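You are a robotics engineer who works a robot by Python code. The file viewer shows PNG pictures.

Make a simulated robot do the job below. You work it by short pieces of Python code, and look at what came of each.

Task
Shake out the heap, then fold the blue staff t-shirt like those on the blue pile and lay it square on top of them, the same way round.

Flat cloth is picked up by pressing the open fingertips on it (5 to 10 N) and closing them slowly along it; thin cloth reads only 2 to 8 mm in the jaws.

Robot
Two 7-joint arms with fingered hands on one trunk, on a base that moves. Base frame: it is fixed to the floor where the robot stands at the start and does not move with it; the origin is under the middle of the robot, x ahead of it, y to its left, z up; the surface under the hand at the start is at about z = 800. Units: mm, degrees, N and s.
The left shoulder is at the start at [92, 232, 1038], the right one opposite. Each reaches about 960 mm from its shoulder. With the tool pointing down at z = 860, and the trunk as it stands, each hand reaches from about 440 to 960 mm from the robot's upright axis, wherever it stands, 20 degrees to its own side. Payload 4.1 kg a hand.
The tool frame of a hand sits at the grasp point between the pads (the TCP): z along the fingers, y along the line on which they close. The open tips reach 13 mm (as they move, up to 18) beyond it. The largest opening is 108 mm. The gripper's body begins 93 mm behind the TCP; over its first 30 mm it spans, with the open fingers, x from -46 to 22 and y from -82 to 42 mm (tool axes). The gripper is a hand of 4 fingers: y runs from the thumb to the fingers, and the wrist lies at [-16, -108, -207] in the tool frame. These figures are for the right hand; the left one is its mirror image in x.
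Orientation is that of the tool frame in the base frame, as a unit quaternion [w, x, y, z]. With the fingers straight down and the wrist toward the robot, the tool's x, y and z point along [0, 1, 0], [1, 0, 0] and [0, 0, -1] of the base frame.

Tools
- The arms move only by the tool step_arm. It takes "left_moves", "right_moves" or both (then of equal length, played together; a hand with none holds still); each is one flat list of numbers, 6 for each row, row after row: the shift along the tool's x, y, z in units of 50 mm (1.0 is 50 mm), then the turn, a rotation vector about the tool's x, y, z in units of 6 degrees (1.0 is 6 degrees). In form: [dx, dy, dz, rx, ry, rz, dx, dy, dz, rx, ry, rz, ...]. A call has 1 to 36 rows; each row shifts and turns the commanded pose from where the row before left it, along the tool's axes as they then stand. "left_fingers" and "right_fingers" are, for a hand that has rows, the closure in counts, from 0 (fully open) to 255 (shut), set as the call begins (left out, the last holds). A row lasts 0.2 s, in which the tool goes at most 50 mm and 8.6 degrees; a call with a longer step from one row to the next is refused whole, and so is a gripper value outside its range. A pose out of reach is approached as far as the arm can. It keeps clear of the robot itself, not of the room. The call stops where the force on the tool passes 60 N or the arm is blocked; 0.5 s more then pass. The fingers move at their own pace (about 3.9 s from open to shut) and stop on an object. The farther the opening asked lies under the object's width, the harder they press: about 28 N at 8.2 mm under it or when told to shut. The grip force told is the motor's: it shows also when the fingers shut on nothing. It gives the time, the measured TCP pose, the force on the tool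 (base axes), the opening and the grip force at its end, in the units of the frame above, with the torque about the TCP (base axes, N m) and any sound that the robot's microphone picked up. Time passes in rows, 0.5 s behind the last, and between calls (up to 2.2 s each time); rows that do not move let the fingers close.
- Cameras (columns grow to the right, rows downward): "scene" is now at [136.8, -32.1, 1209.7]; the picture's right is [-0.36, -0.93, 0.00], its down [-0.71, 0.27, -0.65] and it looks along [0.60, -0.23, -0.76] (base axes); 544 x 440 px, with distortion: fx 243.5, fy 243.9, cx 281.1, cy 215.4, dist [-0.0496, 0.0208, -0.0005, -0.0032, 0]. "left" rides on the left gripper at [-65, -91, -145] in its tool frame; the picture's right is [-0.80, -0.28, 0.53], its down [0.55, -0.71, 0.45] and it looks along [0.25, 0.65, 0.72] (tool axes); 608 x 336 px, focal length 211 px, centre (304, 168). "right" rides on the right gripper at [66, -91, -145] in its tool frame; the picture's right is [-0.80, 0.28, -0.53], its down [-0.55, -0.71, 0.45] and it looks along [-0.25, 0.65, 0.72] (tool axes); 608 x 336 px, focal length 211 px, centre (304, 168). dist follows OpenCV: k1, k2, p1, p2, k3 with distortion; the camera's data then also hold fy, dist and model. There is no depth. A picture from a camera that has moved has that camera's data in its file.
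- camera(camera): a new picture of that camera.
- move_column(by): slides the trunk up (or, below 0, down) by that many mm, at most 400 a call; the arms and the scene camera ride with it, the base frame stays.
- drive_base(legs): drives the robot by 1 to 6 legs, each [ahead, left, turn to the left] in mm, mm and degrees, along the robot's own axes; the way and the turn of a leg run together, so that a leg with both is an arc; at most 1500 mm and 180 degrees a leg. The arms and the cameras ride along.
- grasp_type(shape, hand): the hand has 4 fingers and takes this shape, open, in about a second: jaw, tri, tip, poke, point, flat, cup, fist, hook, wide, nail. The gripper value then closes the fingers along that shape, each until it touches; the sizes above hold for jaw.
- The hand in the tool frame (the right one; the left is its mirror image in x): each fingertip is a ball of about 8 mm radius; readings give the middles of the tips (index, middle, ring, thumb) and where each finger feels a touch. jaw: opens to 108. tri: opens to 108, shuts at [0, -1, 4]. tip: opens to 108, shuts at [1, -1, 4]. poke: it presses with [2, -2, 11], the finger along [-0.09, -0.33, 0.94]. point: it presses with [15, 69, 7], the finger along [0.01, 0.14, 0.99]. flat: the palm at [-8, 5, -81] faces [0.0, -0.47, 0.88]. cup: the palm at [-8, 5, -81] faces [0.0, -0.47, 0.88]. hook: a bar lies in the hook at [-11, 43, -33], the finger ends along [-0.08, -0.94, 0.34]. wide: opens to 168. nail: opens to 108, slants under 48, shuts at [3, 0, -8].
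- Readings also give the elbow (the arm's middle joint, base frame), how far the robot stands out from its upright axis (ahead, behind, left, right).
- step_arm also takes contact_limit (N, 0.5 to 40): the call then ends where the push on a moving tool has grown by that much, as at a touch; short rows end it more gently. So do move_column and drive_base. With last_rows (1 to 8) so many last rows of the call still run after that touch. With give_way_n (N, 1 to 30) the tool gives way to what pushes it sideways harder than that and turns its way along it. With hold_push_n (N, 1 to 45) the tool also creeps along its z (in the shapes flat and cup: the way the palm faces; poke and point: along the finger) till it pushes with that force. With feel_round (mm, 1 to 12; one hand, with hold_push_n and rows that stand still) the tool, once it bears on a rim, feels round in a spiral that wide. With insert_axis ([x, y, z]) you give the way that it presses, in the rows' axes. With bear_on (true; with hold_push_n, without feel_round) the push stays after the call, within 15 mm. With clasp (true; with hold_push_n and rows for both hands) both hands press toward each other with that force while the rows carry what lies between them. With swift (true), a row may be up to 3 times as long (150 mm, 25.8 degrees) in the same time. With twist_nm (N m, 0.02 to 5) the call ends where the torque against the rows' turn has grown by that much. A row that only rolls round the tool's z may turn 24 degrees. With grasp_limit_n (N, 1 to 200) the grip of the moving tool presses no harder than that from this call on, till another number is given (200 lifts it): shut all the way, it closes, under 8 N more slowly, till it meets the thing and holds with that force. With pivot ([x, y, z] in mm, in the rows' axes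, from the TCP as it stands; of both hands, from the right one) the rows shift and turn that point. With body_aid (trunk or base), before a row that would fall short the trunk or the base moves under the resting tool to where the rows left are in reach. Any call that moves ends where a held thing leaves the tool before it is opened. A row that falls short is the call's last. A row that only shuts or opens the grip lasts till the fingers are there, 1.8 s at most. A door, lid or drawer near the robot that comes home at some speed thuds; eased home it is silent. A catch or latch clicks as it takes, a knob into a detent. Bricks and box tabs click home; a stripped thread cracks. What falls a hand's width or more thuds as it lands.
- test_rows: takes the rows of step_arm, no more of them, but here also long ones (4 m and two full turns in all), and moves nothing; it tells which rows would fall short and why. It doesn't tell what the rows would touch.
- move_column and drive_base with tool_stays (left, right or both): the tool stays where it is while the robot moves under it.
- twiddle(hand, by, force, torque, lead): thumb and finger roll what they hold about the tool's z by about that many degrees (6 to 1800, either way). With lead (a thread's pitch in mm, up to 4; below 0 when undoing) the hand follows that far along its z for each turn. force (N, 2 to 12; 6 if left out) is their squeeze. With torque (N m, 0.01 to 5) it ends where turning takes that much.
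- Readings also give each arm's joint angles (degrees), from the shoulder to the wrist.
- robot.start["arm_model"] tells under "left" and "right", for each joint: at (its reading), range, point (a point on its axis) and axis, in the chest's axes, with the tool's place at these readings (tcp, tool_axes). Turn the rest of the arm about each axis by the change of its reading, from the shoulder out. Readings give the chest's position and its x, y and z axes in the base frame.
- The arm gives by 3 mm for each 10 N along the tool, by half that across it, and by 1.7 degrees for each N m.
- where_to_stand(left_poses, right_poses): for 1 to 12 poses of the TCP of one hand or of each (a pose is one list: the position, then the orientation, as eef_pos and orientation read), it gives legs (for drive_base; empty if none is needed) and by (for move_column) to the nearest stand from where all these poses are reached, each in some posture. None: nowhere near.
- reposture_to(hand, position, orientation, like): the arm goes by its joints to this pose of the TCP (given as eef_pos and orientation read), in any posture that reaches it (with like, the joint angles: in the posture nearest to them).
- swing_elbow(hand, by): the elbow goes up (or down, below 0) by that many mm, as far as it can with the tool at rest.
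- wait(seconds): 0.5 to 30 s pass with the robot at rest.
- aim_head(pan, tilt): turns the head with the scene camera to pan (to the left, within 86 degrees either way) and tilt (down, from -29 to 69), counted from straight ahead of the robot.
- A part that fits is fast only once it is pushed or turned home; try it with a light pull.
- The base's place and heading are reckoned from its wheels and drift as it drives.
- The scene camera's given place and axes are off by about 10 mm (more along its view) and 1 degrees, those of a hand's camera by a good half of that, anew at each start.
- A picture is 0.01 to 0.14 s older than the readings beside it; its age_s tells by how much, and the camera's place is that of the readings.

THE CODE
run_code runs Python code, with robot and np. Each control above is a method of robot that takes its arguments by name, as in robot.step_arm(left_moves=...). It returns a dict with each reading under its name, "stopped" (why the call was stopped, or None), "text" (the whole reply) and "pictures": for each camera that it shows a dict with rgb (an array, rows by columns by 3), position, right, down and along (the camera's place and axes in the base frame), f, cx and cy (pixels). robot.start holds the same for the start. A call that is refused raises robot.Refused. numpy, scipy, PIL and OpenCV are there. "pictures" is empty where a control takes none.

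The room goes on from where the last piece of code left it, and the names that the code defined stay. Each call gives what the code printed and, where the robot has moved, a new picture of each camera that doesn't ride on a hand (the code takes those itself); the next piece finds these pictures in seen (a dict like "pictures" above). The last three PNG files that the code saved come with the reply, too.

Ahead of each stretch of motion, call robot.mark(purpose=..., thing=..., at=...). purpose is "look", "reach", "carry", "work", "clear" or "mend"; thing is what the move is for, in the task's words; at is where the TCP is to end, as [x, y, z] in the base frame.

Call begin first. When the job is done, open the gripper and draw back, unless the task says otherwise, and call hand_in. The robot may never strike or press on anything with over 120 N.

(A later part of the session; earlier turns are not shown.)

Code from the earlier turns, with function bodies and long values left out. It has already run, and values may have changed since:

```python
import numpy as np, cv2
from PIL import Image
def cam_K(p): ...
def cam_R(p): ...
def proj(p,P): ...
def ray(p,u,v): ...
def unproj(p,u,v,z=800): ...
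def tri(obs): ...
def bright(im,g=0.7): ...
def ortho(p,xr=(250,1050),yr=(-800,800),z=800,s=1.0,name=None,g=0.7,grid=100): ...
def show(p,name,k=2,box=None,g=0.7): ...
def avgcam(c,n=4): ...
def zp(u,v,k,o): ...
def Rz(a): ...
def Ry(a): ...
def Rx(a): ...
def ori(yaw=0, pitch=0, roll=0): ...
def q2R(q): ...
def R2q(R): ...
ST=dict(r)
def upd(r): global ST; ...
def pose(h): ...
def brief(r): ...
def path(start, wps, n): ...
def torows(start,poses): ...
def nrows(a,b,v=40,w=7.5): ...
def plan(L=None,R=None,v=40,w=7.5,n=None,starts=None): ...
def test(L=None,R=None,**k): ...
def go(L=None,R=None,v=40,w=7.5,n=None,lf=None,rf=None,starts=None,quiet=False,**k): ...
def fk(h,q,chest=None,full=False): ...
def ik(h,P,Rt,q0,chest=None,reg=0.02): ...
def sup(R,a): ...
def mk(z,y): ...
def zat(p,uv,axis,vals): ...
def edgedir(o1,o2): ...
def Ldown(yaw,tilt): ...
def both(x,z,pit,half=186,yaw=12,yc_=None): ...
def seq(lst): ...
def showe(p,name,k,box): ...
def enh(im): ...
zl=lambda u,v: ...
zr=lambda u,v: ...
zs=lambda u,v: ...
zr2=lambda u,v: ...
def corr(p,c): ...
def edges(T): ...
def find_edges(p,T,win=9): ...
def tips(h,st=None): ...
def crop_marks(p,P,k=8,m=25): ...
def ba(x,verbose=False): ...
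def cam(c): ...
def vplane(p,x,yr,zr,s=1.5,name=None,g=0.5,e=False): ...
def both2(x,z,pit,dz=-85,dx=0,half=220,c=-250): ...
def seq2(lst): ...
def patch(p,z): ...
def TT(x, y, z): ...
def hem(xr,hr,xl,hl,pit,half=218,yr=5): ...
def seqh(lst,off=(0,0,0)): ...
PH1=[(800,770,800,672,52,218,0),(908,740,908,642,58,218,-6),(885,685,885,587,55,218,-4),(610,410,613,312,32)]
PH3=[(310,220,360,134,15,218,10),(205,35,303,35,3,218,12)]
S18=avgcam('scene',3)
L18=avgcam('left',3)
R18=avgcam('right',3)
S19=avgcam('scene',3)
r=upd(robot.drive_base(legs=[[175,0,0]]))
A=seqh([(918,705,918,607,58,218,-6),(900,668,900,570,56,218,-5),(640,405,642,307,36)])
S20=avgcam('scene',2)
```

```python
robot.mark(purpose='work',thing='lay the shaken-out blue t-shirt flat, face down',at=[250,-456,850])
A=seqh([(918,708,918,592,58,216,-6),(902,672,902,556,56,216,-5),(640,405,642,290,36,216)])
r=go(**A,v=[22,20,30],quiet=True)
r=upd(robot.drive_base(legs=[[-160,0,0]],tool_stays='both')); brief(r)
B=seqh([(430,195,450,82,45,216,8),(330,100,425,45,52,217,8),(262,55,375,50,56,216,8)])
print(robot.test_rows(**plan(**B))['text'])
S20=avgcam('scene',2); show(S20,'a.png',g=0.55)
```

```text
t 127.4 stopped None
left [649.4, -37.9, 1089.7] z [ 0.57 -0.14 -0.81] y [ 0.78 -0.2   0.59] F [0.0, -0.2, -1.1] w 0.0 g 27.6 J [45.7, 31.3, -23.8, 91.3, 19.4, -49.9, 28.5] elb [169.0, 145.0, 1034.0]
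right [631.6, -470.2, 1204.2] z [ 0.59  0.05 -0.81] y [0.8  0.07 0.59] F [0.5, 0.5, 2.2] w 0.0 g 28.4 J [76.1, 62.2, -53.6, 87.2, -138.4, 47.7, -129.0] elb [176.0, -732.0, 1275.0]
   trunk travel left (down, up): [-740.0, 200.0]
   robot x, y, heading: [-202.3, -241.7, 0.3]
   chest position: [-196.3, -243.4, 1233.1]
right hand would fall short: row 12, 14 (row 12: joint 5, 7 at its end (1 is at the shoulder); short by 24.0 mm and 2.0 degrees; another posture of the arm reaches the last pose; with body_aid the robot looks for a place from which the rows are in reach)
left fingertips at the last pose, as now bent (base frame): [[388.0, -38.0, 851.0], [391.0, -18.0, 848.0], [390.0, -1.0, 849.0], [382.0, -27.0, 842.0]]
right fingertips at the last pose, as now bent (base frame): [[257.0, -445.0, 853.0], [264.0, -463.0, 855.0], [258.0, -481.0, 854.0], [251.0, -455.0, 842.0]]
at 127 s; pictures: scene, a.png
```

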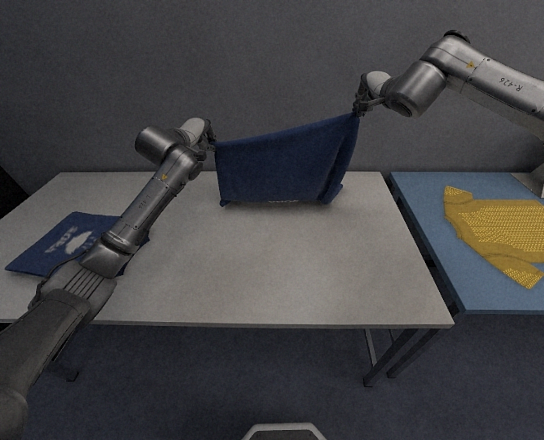

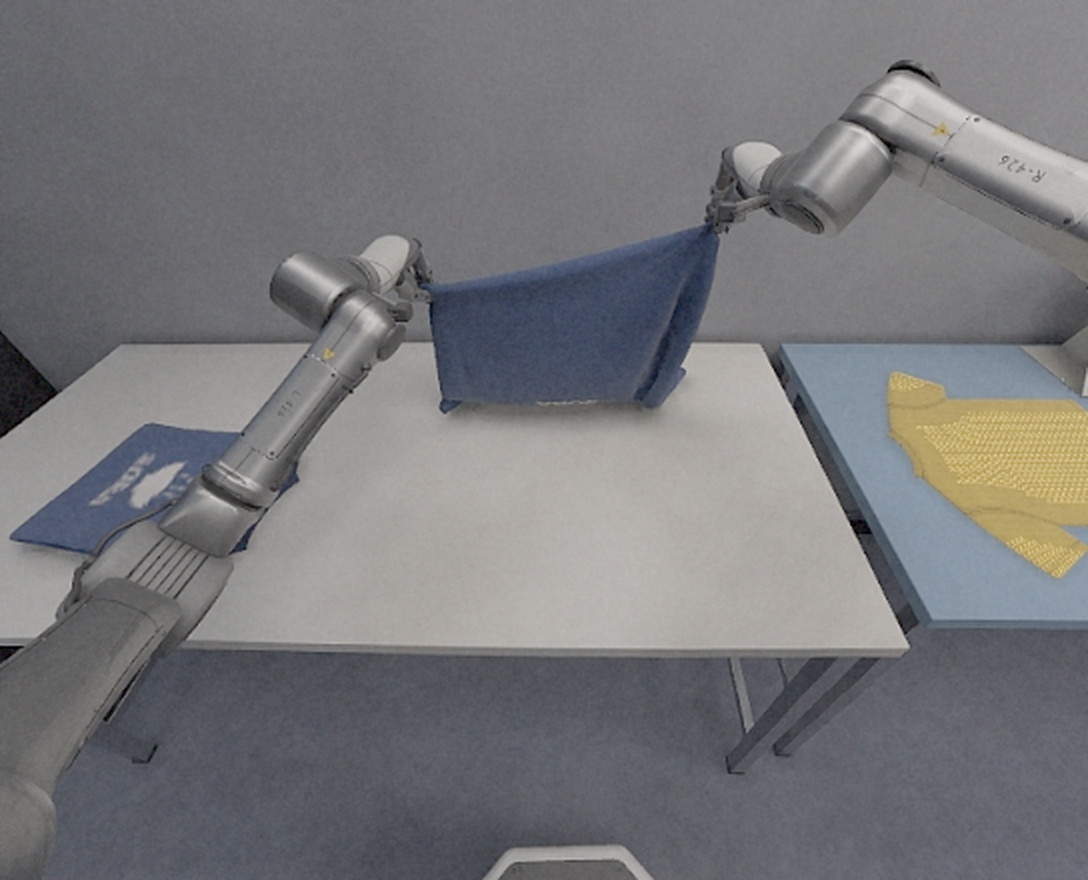

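```python
Lp=[(TT(452,-32,800+100),ori(-14,45)),(TT(405,-32,800+60),ori(-14,54)),(TT(362,-32,800+55),ori(-14,58))]
Rp=[(TT(435,-468,800+200),ori(8,28)),(TT(335,-468,800+105),ori(8,24)),(TT(262,-468,800+45),ori(8,20))]
t=robot.test_rows(**plan(Lp,Rp))['text']; print(t)
if 'every row' in t:
    r=go(Lp,Rp,v=[30,25,20])
    S21=avgcam('scene',8); show(S21,'a.png',g=0.55)
    ortho(S21,xr=(100,1000),yr=(-800,300),z=805,s=1.1,name='b.png',g=0.5)
    L21=avgcam('left',3); show(L21,'c.png',k=2,g=0.5)
```

```text
every row is in reach
left fingertips at the last pose, as now bent (base frame): [[375.0, -36.0, 856.0], [378.0, -16.0, 853.0], [377.0, 2.0, 854.0], [369.0, -25.0, 847.0]]
right fingertips at the last pose, as now bent (base frame): [[255.0, -447.0, 841.0], [263.0, -465.0, 839.0], [258.0, -483.0, 844.0], [245.0, -458.0, 836.0]]
t 132.8 stopped None
left [370.7, -24.7, 854.6] z [ 0.82 -0.21 -0.53] y [ 0.51 -0.12  0.85] F [0.2, 1.7, 0.9] w 0.0 g 28.0 J [-12.2, 10.9, -14.6, 108.0, -13.9, 1.4, 21.9] elb [-189.0, 60.0, 859.0]
right [253.9, -455.9, 844.8] z [ 0.34  0.04 -0.94] y [0.93 0.13 0.34] F [1.4, 0.8, 2.6] w 0.0 g 28.0 J [-13.1, 27.9, -4.7, 135.8, -164.2, 60.7, -165.4] elb [-190.0, -658.0, 897.0]
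   left joints allow a turn about the tool's z of: [150.0, -20.0]
   right joints allow a turn about the tool's z of: [0.0, -50.0]
   trunk travel left (down, up): [-740.0, 200.0]
   robot x, y, heading: [-202.3, -241.7, 0.3]
   chest position: [-200.5, -243.3, 1233.3]
at 133 s; pictures: scene, a.png, b.png, c.png
```

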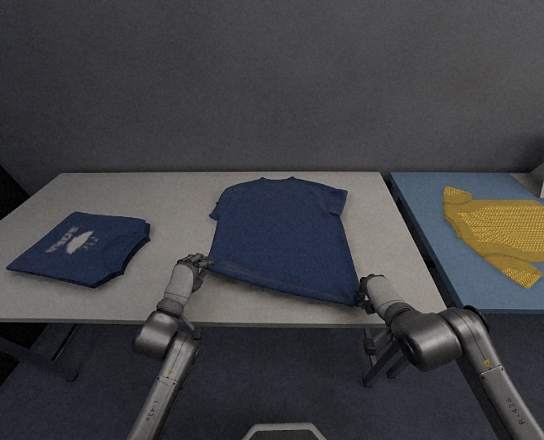

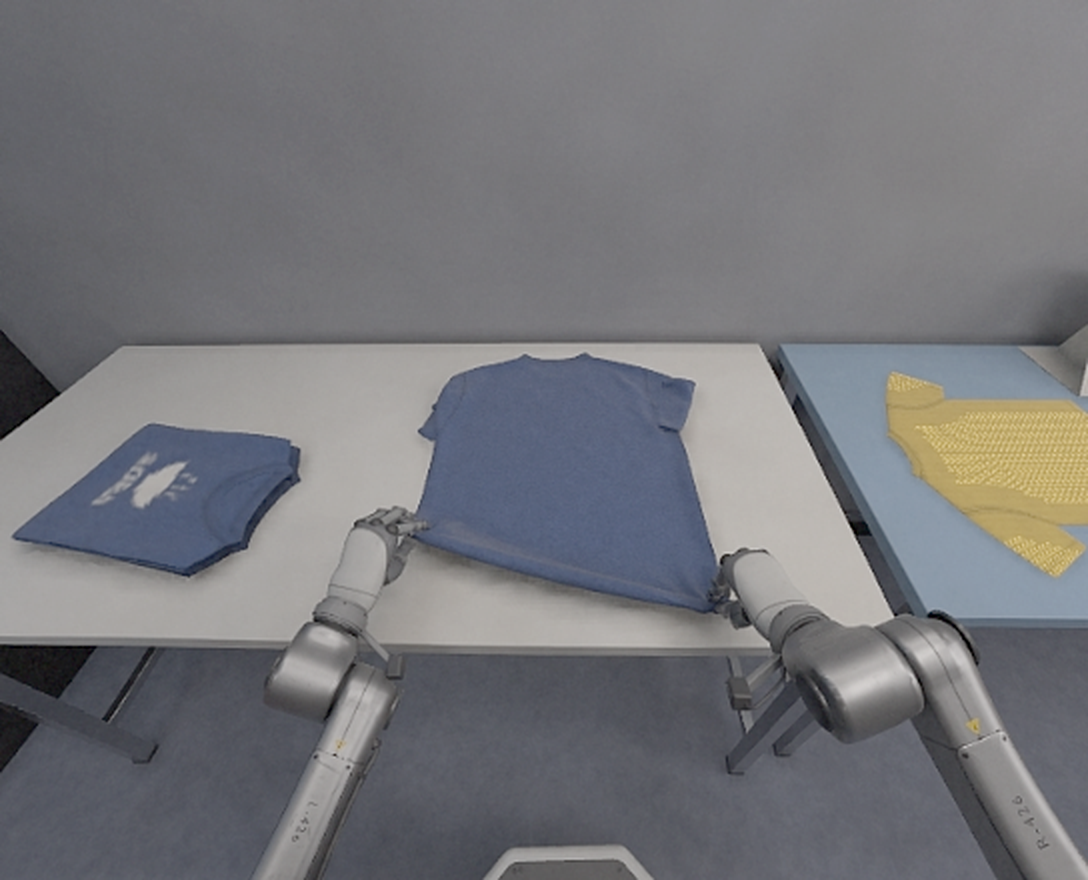

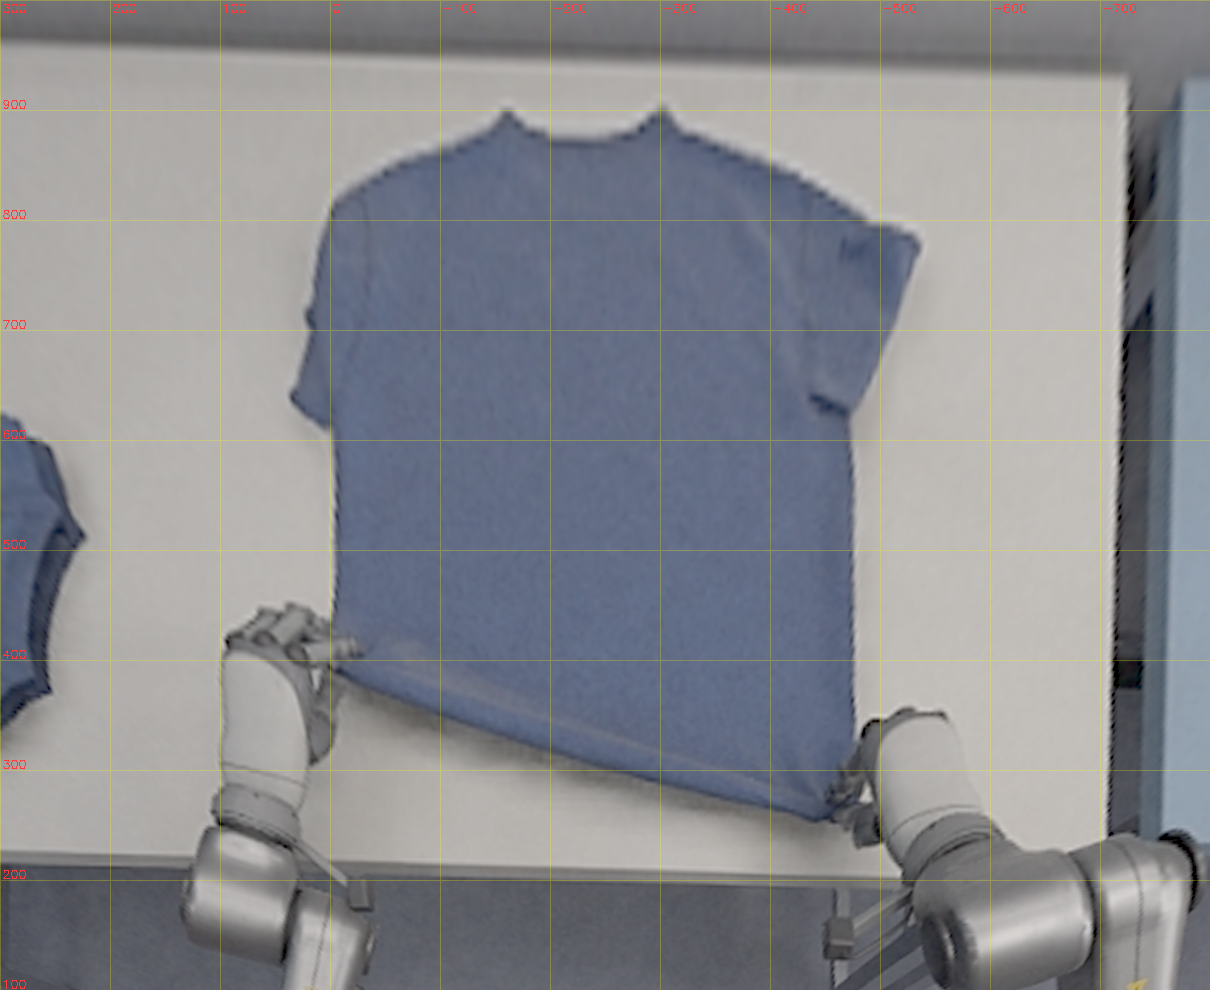

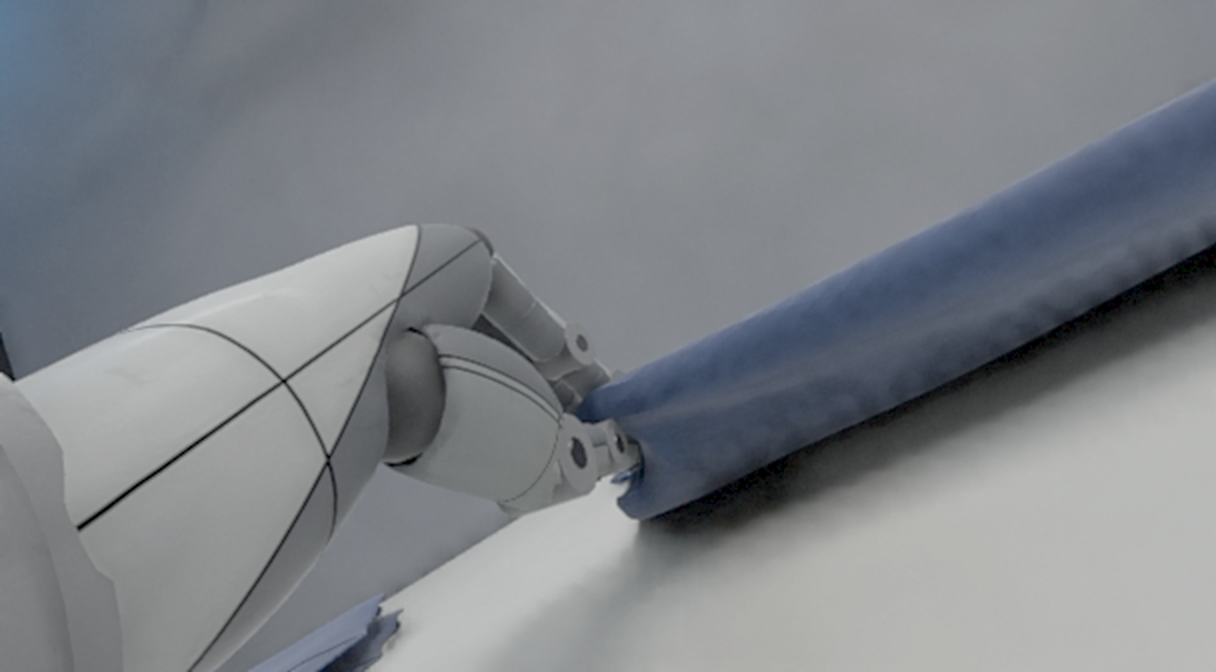

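```python
S21=avgcam('scene',24)
def orthoe(p,xr,yr,z,s,name,grid=50):
    im=ortho(p,xr=xr,yr=yr,z=z,s=s,g=1,grid=0); im=enh(im).copy()
    for x in range(int(np.ceil(xr[0]/grid))*grid,xr[1]+1,grid):
        r_=int((xr[1]-x)*s); cv2.putText(im,str(x),(2,r_-2),0,0.4,(255,40,40),1)
        for y in range(int(np.ceil(yr[0]/grid))*grid,yr[1]+1,grid):
            c=int((yr[1]-y)*s); cv2.circle(im,(c,r_),1,(255,0,0),-1)
    for y in range(int(np.ceil(yr[0]/grid))*grid,yr[1]+1,grid):
        cv2.putText(im,str(y),(int((yr[1]-y)*s)-10,12),0,0.35,(255,40,40),1)
    if name: Image.fromarray(im).save(name)
    return im
showe(S21,'a.png',7,(190,168,380,315))
R21=avgcam('right',8); showe(R21,'b.png',3.5,(0,0,360,300))
```

```text
at 133 s; pictures: a.png, b.png
```

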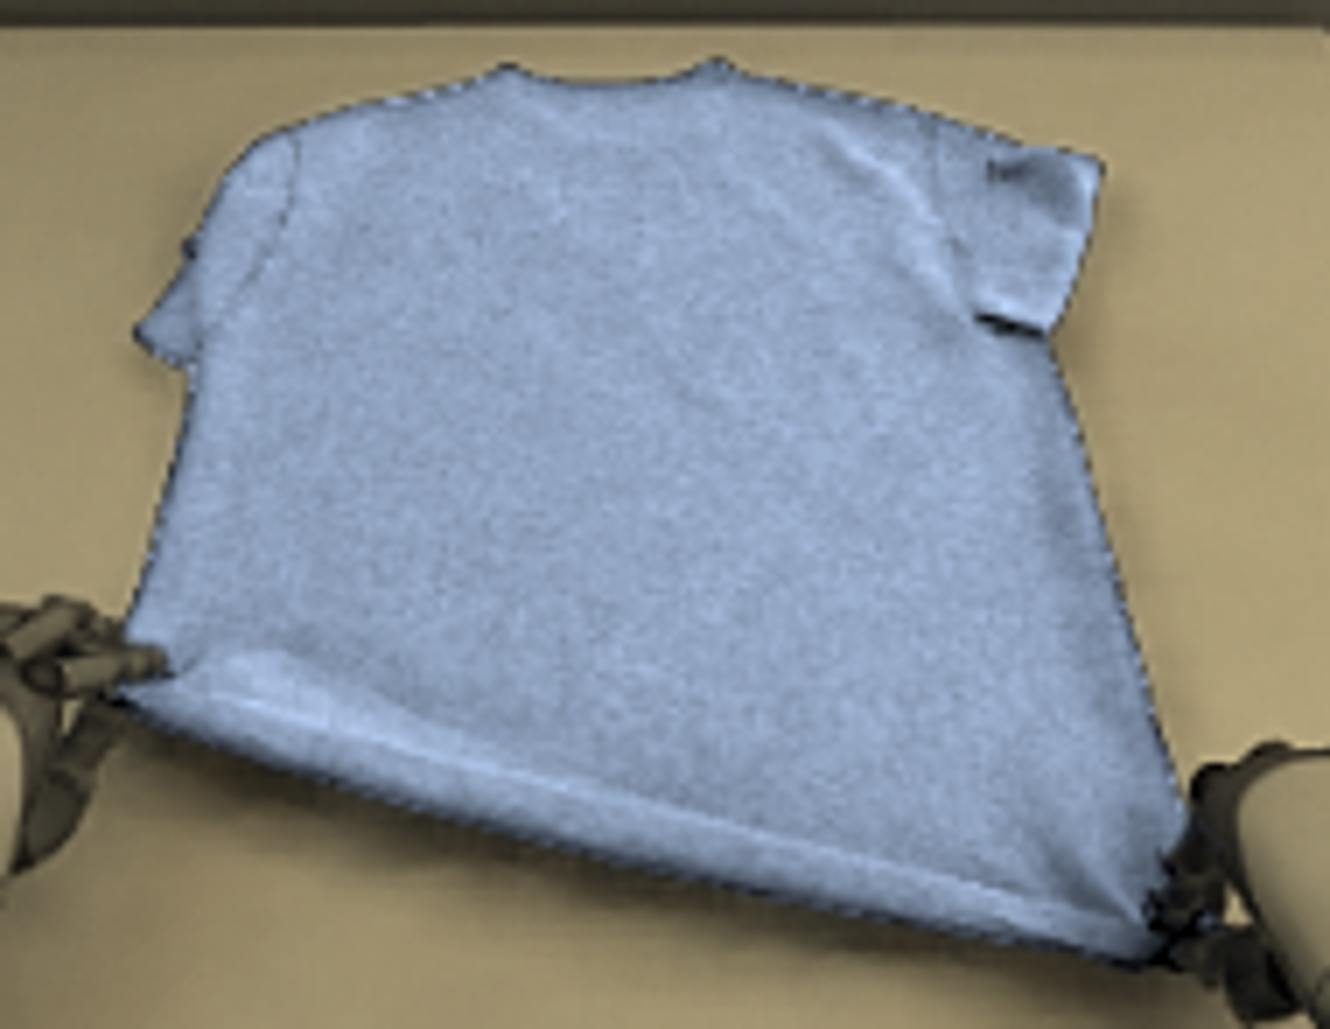

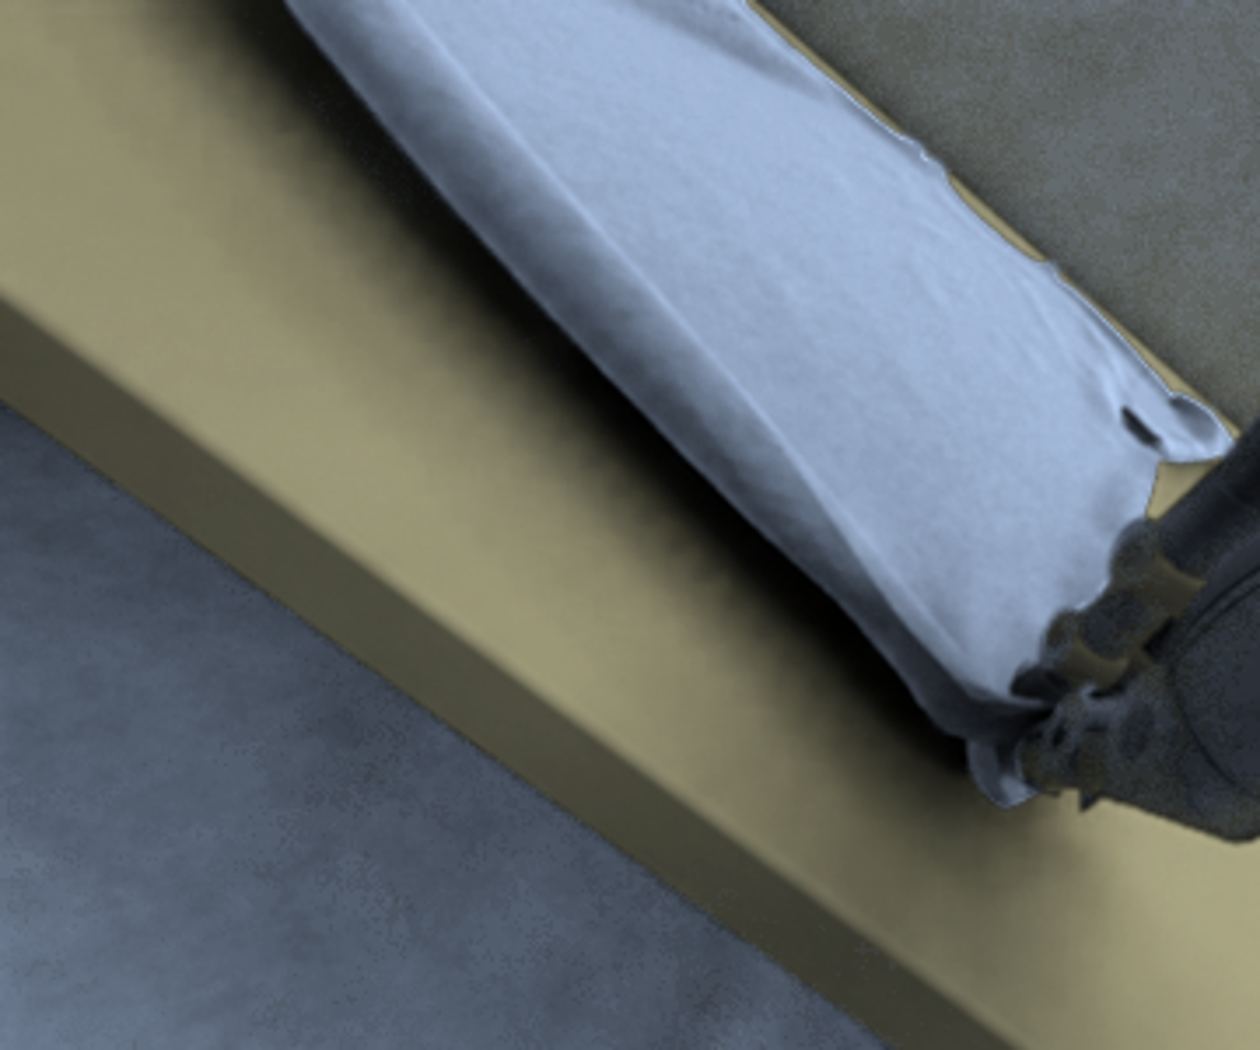

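```python
robot.mark(purpose='clear',thing='the blue t-shirt, laid flat',at=[380,10,940])
pl,Rl=pose('left'); pr,Rr=pose('right')
Lp=[(pl+[-10,4,-8],ori(-14,55)),(pl+[-15,45,15],ori(-14,45)),([370,0,945],ori(-20,0))]
Rp=[(pr+[-4,-4,-12],ori(8,15)),(pr+[0,-45,20],ori(8,8)),([330,-540,960],ori(5,0))]
t=robot.test_rows(**plan(Lp,Rp,n=[5,3,7]))['text']; print(t)
if 'every row' in t:
    r=go(Lp,Rp,n=[5,3,7],lf=130,rf=130)
    S22=avgcam('scene',16); showe(S22,'a.png',7,(180,168,380,325))
    L22=avgcam('left',8); show(L22,'c.png',k=2.2,g=0.5)
```

```text
every row is in reach
left fingertips at the last pose, as now bent (base frame): [[371.0, -11.0, 940.0], [376.0, 9.0, 940.0], [380.0, 25.0, 945.0], [363.0, 2.0, 942.0]]
right fingertips at the last pose, as now bent (base frame): [[330.0, -530.0, 956.0], [336.0, -550.0, 954.0], [332.0, -567.0, 960.0], [319.0, -541.0, 956.0]]
t 137.0 stopped None
left [371.3, 0.4, 944.6] z [ 0.  0. -1.] y [ 0.94 -0.34  0.  ] F [-0.4, 1.8, 1.6] w 53.5 g 0.1 J [26.7, 52.9, -31.3, 129.7, 40.4, -79.6, 38.7] elb [43.0, 279.0, 1036.0]
right [331.4, -541.0, 959.2] z [ 0.    0.01 -1.  ] y [1.   0.09 0.  ] F [-0.3, 0.6, 1.5] w 53.5 g 0.1 J [18.1, 53.1, -3.2, 122.0, -132.5, 88.2, -152.1] elb [4.0, -778.0, 1027.0]
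   left joints allow a turn about the tool's z of: [220.0, -50.0]
   right joints allow a turn about the tool's z of: [320.0, -20.0]
   trunk travel left (down, up): [-740.0, 200.0]
   robot x, y, heading: [-202.3, -241.7, 0.3]
   chest position: [-198.5, -243.2, 1232.9]
at 137 s; pictures: scene, a.png, c.png
```

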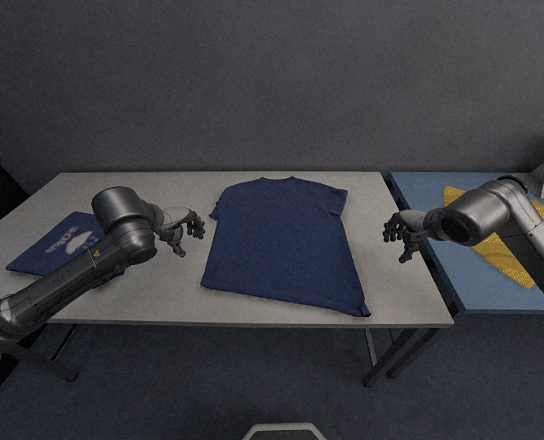

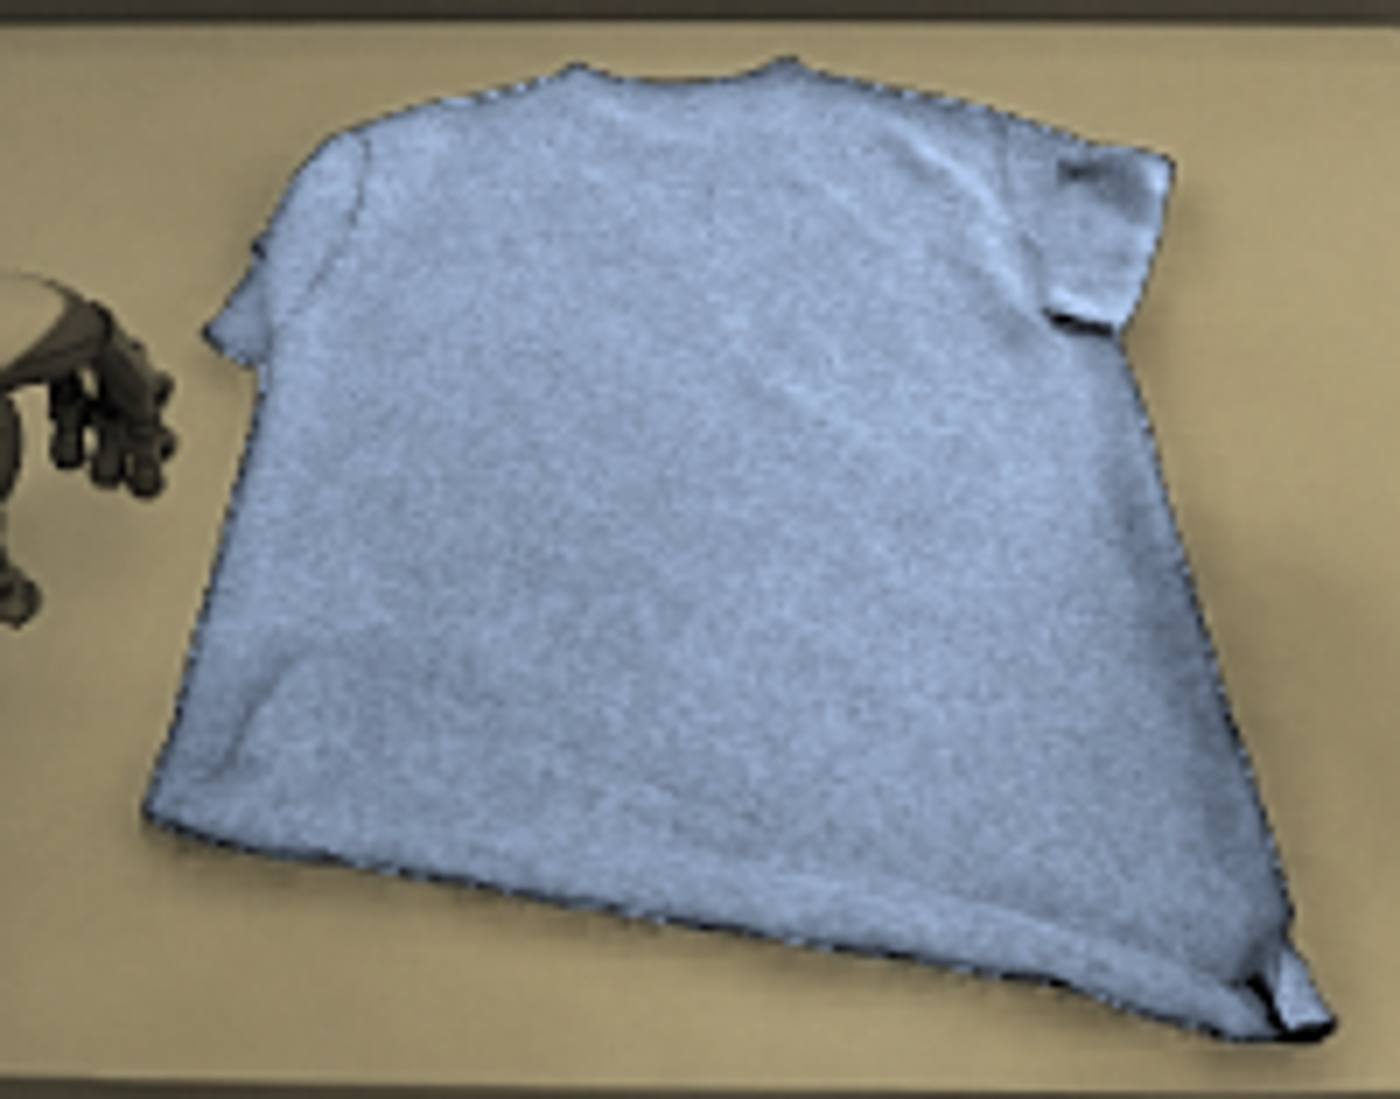

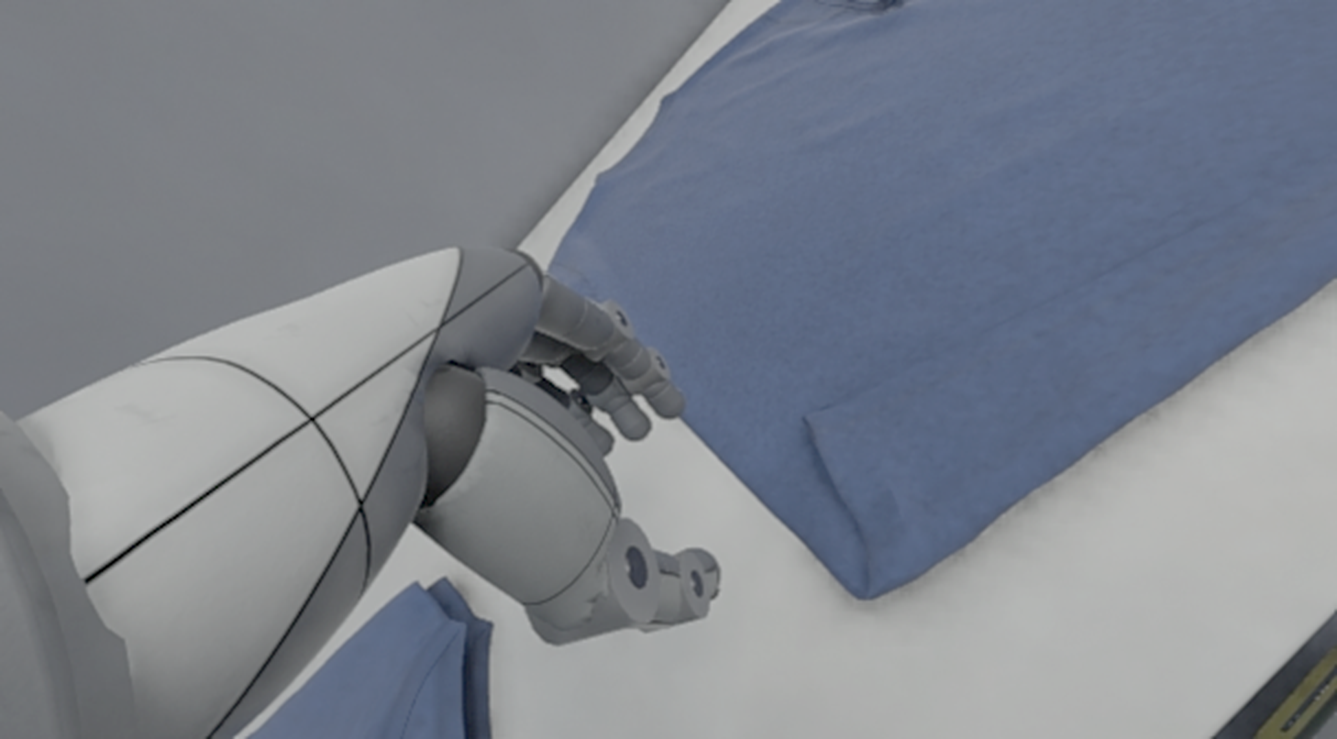

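```python
robot.mark(purpose='reach',thing='the turned-over hem corner',at=[390,-42,822])
orthoe(L22,(280,480),(-200,30),812,4,'a.png',grid=20)
A=dict(L=[([392,-22,872],ori(-80,20))])
t=robot.test_rows(**plan(L=A['L']+[([390,-42,822],None)]))['text']; print(t)
if 'every row' in t:
    r=go(**A,v=25,lf=170)
    L23=avgcam('left',10); showe(L23,'b.png',3.6,(240,60,608,336))
    orthoe(L23,(280,480),(-200,30),812,4,'c.png',grid=20)
```

```text
every row is in reach
left fingertips at the last pose, as now bent (base frame): [[386.0, -77.0, 830.0], [404.0, -73.0, 830.0], [421.0, -70.0, 834.0], [386.0, -11.0, 808.0]]
t 139.3 stopped None
left [392.3, -22.5, 872.2] z [ 0.06 -0.33 -0.94] y [ 0.16 -0.93  0.34] F [-0.2, 1.8, -1.0] w 34.1 g 0.0 J [29.1, 52.7, -28.8, 100.4, 104.2, -60.3, -55.0] elb [56.0, 276.0, 1044.0]
right [331.7, -540.5, 959.0] z [ 0.    0.01 -1.  ] y [1.   0.09 0.  ] F [0.2, 0.0, 1.1] w 53.5 g 0.1 J [18.1, 53.1, -3.2, 122.1, -132.6, 88.3, -152.0] elb [4.0, -778.0, 1027.0]
   left joints allow a turn about the tool's z of: [150.0, -140.0]
   trunk travel left (down, up): [-740.0, 200.0]
   robot x, y, heading: [-202.3, -241.7, 0.3]
   chest position: [-197.9, -243.0, 1232.9]
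at 139 s; pictures: scene, a.png, b.png, c.png
```

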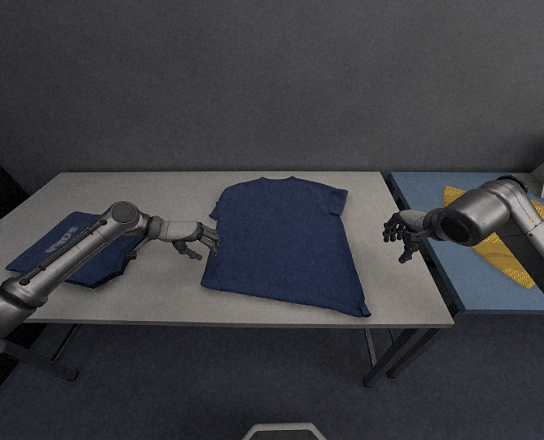

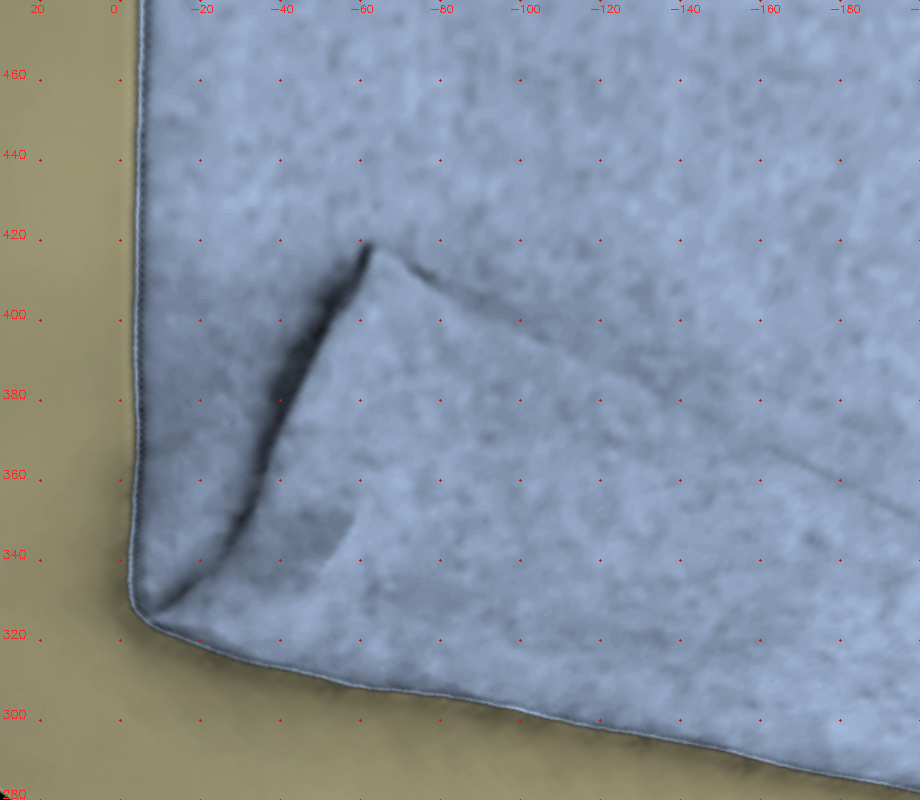

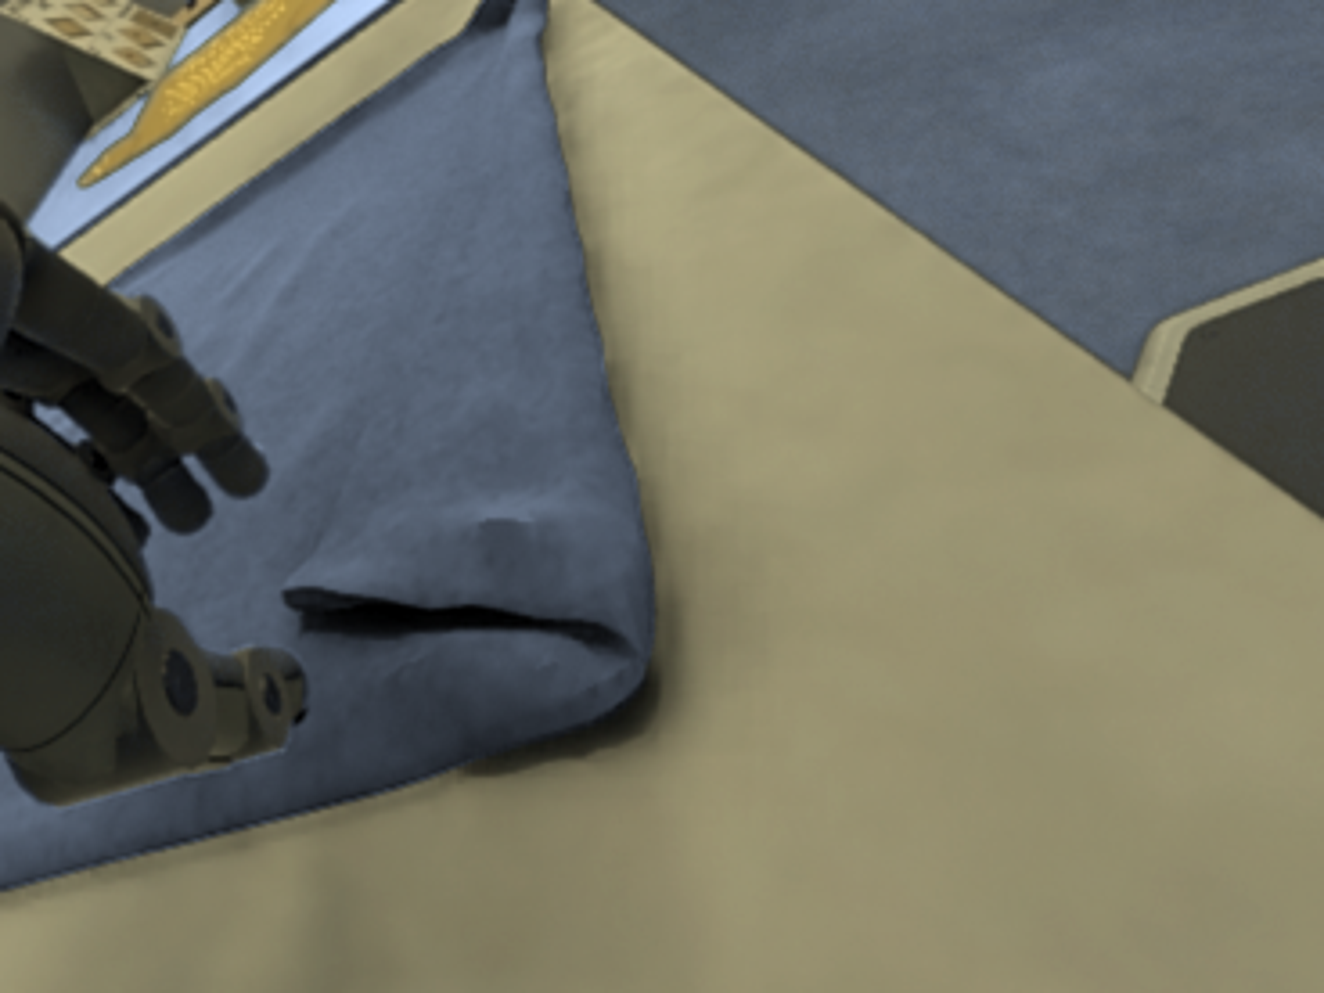

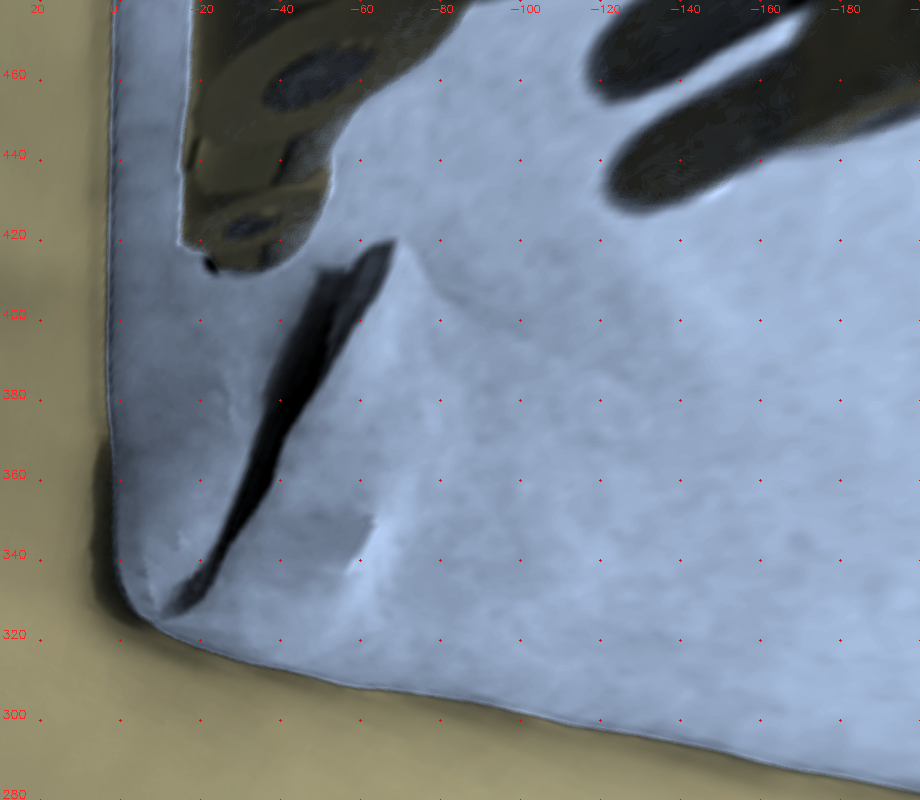

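```python
def o2p(p,x,y,z): return proj(p,[[x,y,z]])[0]
print(tri([(L22,*o2p(L22,419,-62,812)),(L23,*o2p(L23,419.5,-69,812))]))
print(tri([(L22,*o2p(L22,351,-58,812)),(L23,*o2p(L23,350.5,-63,812))]))
print(ST['left_fingertips'])
Rg=ori(-108,33); th=np.array(ST['left_fingertips'][3])
T0_=np.array([415,-40,813.5]); T1_=np.array([407,-60,813.0])
P0=T0_-Rg@th; P1=T1_-Rg@th; print(P0,P1)
Lp=[(P0+[0,4,14],Rg),(P0,Rg),(P1,Rg)]
t=robot.test_rows(**plan(Lp))['text']; print(t)
if 'every row' in t:
    r=go(Lp,n=[5,2,4])
    L24=avgcam('left',6); showe(L24,'b.png',5,(250,130,510,336))
```

```text
(array([414.22787055, -61.17516049, 820.12186408]), [array([0.2, 0.1]), array([-0.2,  0. ])])
(array([349.02089433, -57.45287951, 817.96628506]), [array([0.1, 0.1]), array([-0.2,  0. ])])
[[-8.9, 25.1, 5.3], [9.8, 26.8, 3.5], [26.5, 25.5, -0.3], [2.4, -26.5, 2.1]]
[406.20306843 -59.30760834 829.69414262] [398.20306843 -79.30760834 829.19414262]
every row is in reach
left fingertips at the last pose, as now bent (base frame): [[381.0, -99.0, 839.0], [399.0, -105.0, 840.0], [416.0, -108.0, 844.0], [405.0, -60.0, 812.0]]
t 142.7 stopped None
left [396.7, -79.1, 829.0] z [-0.17 -0.52 -0.84] y [-0.26 -0.8   0.54] F [-0.2, 0.9, 1.1] w 35.0 g 0.1 J [40.8, 34.8, -28.9, 65.7, 117.8, -90.4, -88.3] elb [142.0, 171.0, 1018.0]
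right [331.5, -540.8, 959.0] z [ 0.    0.01 -1.  ] y [1.   0.09 0.  ] F [0.1, 0.8, -0.3] w 53.5 g 0.1 J [18.1, 53.1, -3.2, 122.2, -132.5, 88.3, -152.0] elb [4.0, -778.0, 1027.0]
   left joints allow a turn about the tool's z of: [100.0, -230.0]
   trunk travel left (down, up): [-740.0, 200.0]
   robot x, y, heading: [-202.3, -241.7, 0.3]
   chest position: [-197.8, -243.4, 1232.9]
at 143 s; pictures: scene, b.png
```

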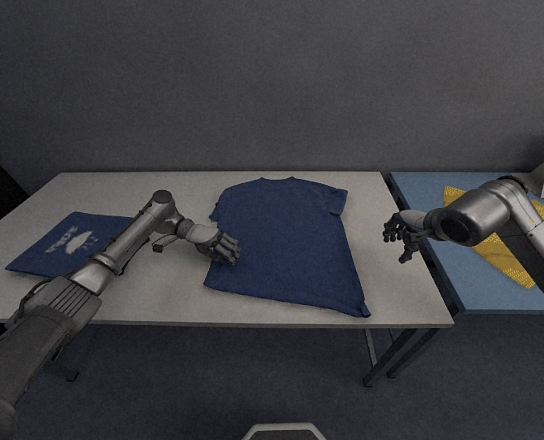

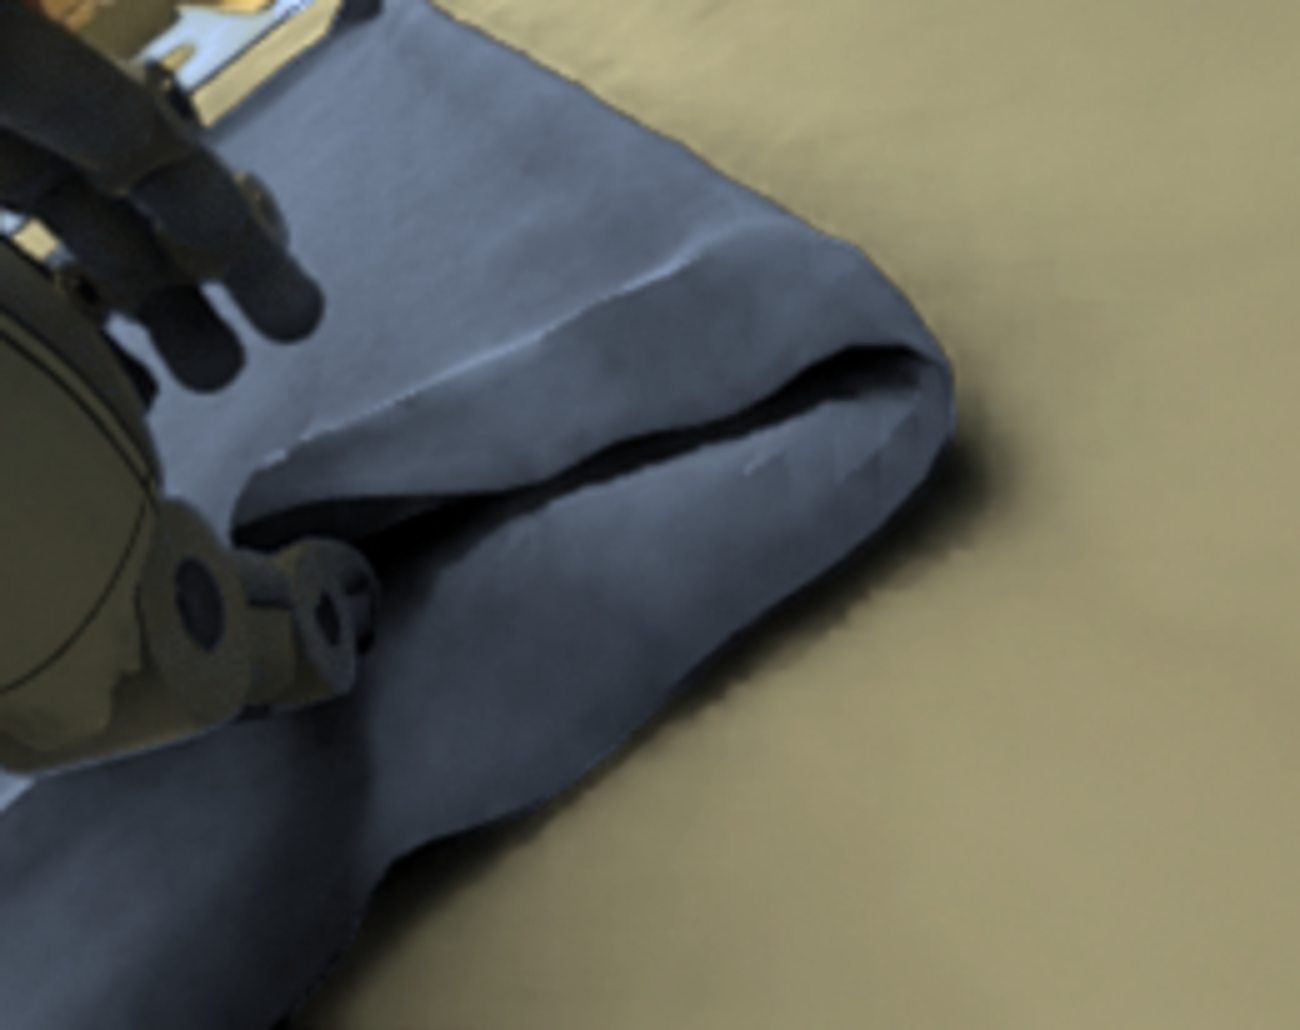

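```python
pl,Rl=pose('left')
r=go(L=[(pl+[-1,-3,0],None)],n=[6],lf=255)
L25=avgcam('left',4); showe(L25,'a.png',5,(250,130,510,336))
robot.mark(purpose='work',thing='pull the turned-over hem corner flat',at=[235,-15,825])
r=go(L=[([372,-62,868],ori(-95,25))],v=15)
L26=avgcam('left',4); showe(L26,'b.png',3.6,(240,60,608,336))
```

```text
t 146.2 stopped None
left [396.3, -82.2, 829.1] z [-0.17 -0.52 -0.84] y [-0.26 -0.8   0.55] F [-0.4, 1.1, 0.6] w 0.0 g 27.8 J [40.7, 34.7, -29.0, 66.1, 117.7, -90.1, -88.0] elb [142.0, 170.0, 1017.0]
right [331.5, -540.9, 959.0] z [ 0.    0.01 -1.  ] y [1.   0.09 0.  ] F [0.1, 0.8, -0.3] w 53.5 g 0.0 J [18.1, 53.1, -3.2, 122.2, -132.5, 88.3, -152.0] elb [4.0, -778.0, 1027.0]
   left joints allow a turn about the tool's z of: [100.0, -230.0]
   trunk travel left (down, up): [-740.0, 200.0]
   robot x, y, heading: [-202.3, -241.7, 0.3]
   chest position: [-197.8, -243.4, 1232.9]
t 147.5 stopped None
left [370.4, -61.8, 867.8] z [-0.03 -0.42 -0.91] y [-0.08 -0.9   0.42] F [0.5, 2.2, 1.4] w 0.0 g 28.4 J [31.9, 47.1, -29.0, 94.3, 112.4, -71.2, -68.1] elb [80.0, 247.0, 1028.0]
right [331.2, -540.6, 959.3] z [ 0.    0.01 -1.  ] y [1.   0.09 0.  ] F [1.2, 1.0, -0.5] w 53.5 g 0.1 J [18.1, 53.0, -3.3, 122.0, -132.6, 88.1, -152.0] elb [3.0, -778.0, 1027.0]
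   left joints allow a turn about the tool's z of: [130.0, -200.0]
   trunk travel left (down, up): [-740.0, 200.0]
   robot x, y, heading: [-202.3, -241.7, 0.3]
   chest position: [-198.6, -242.9, 1233.8]
at 148 s; pictures: scene, a.png, b.png
```

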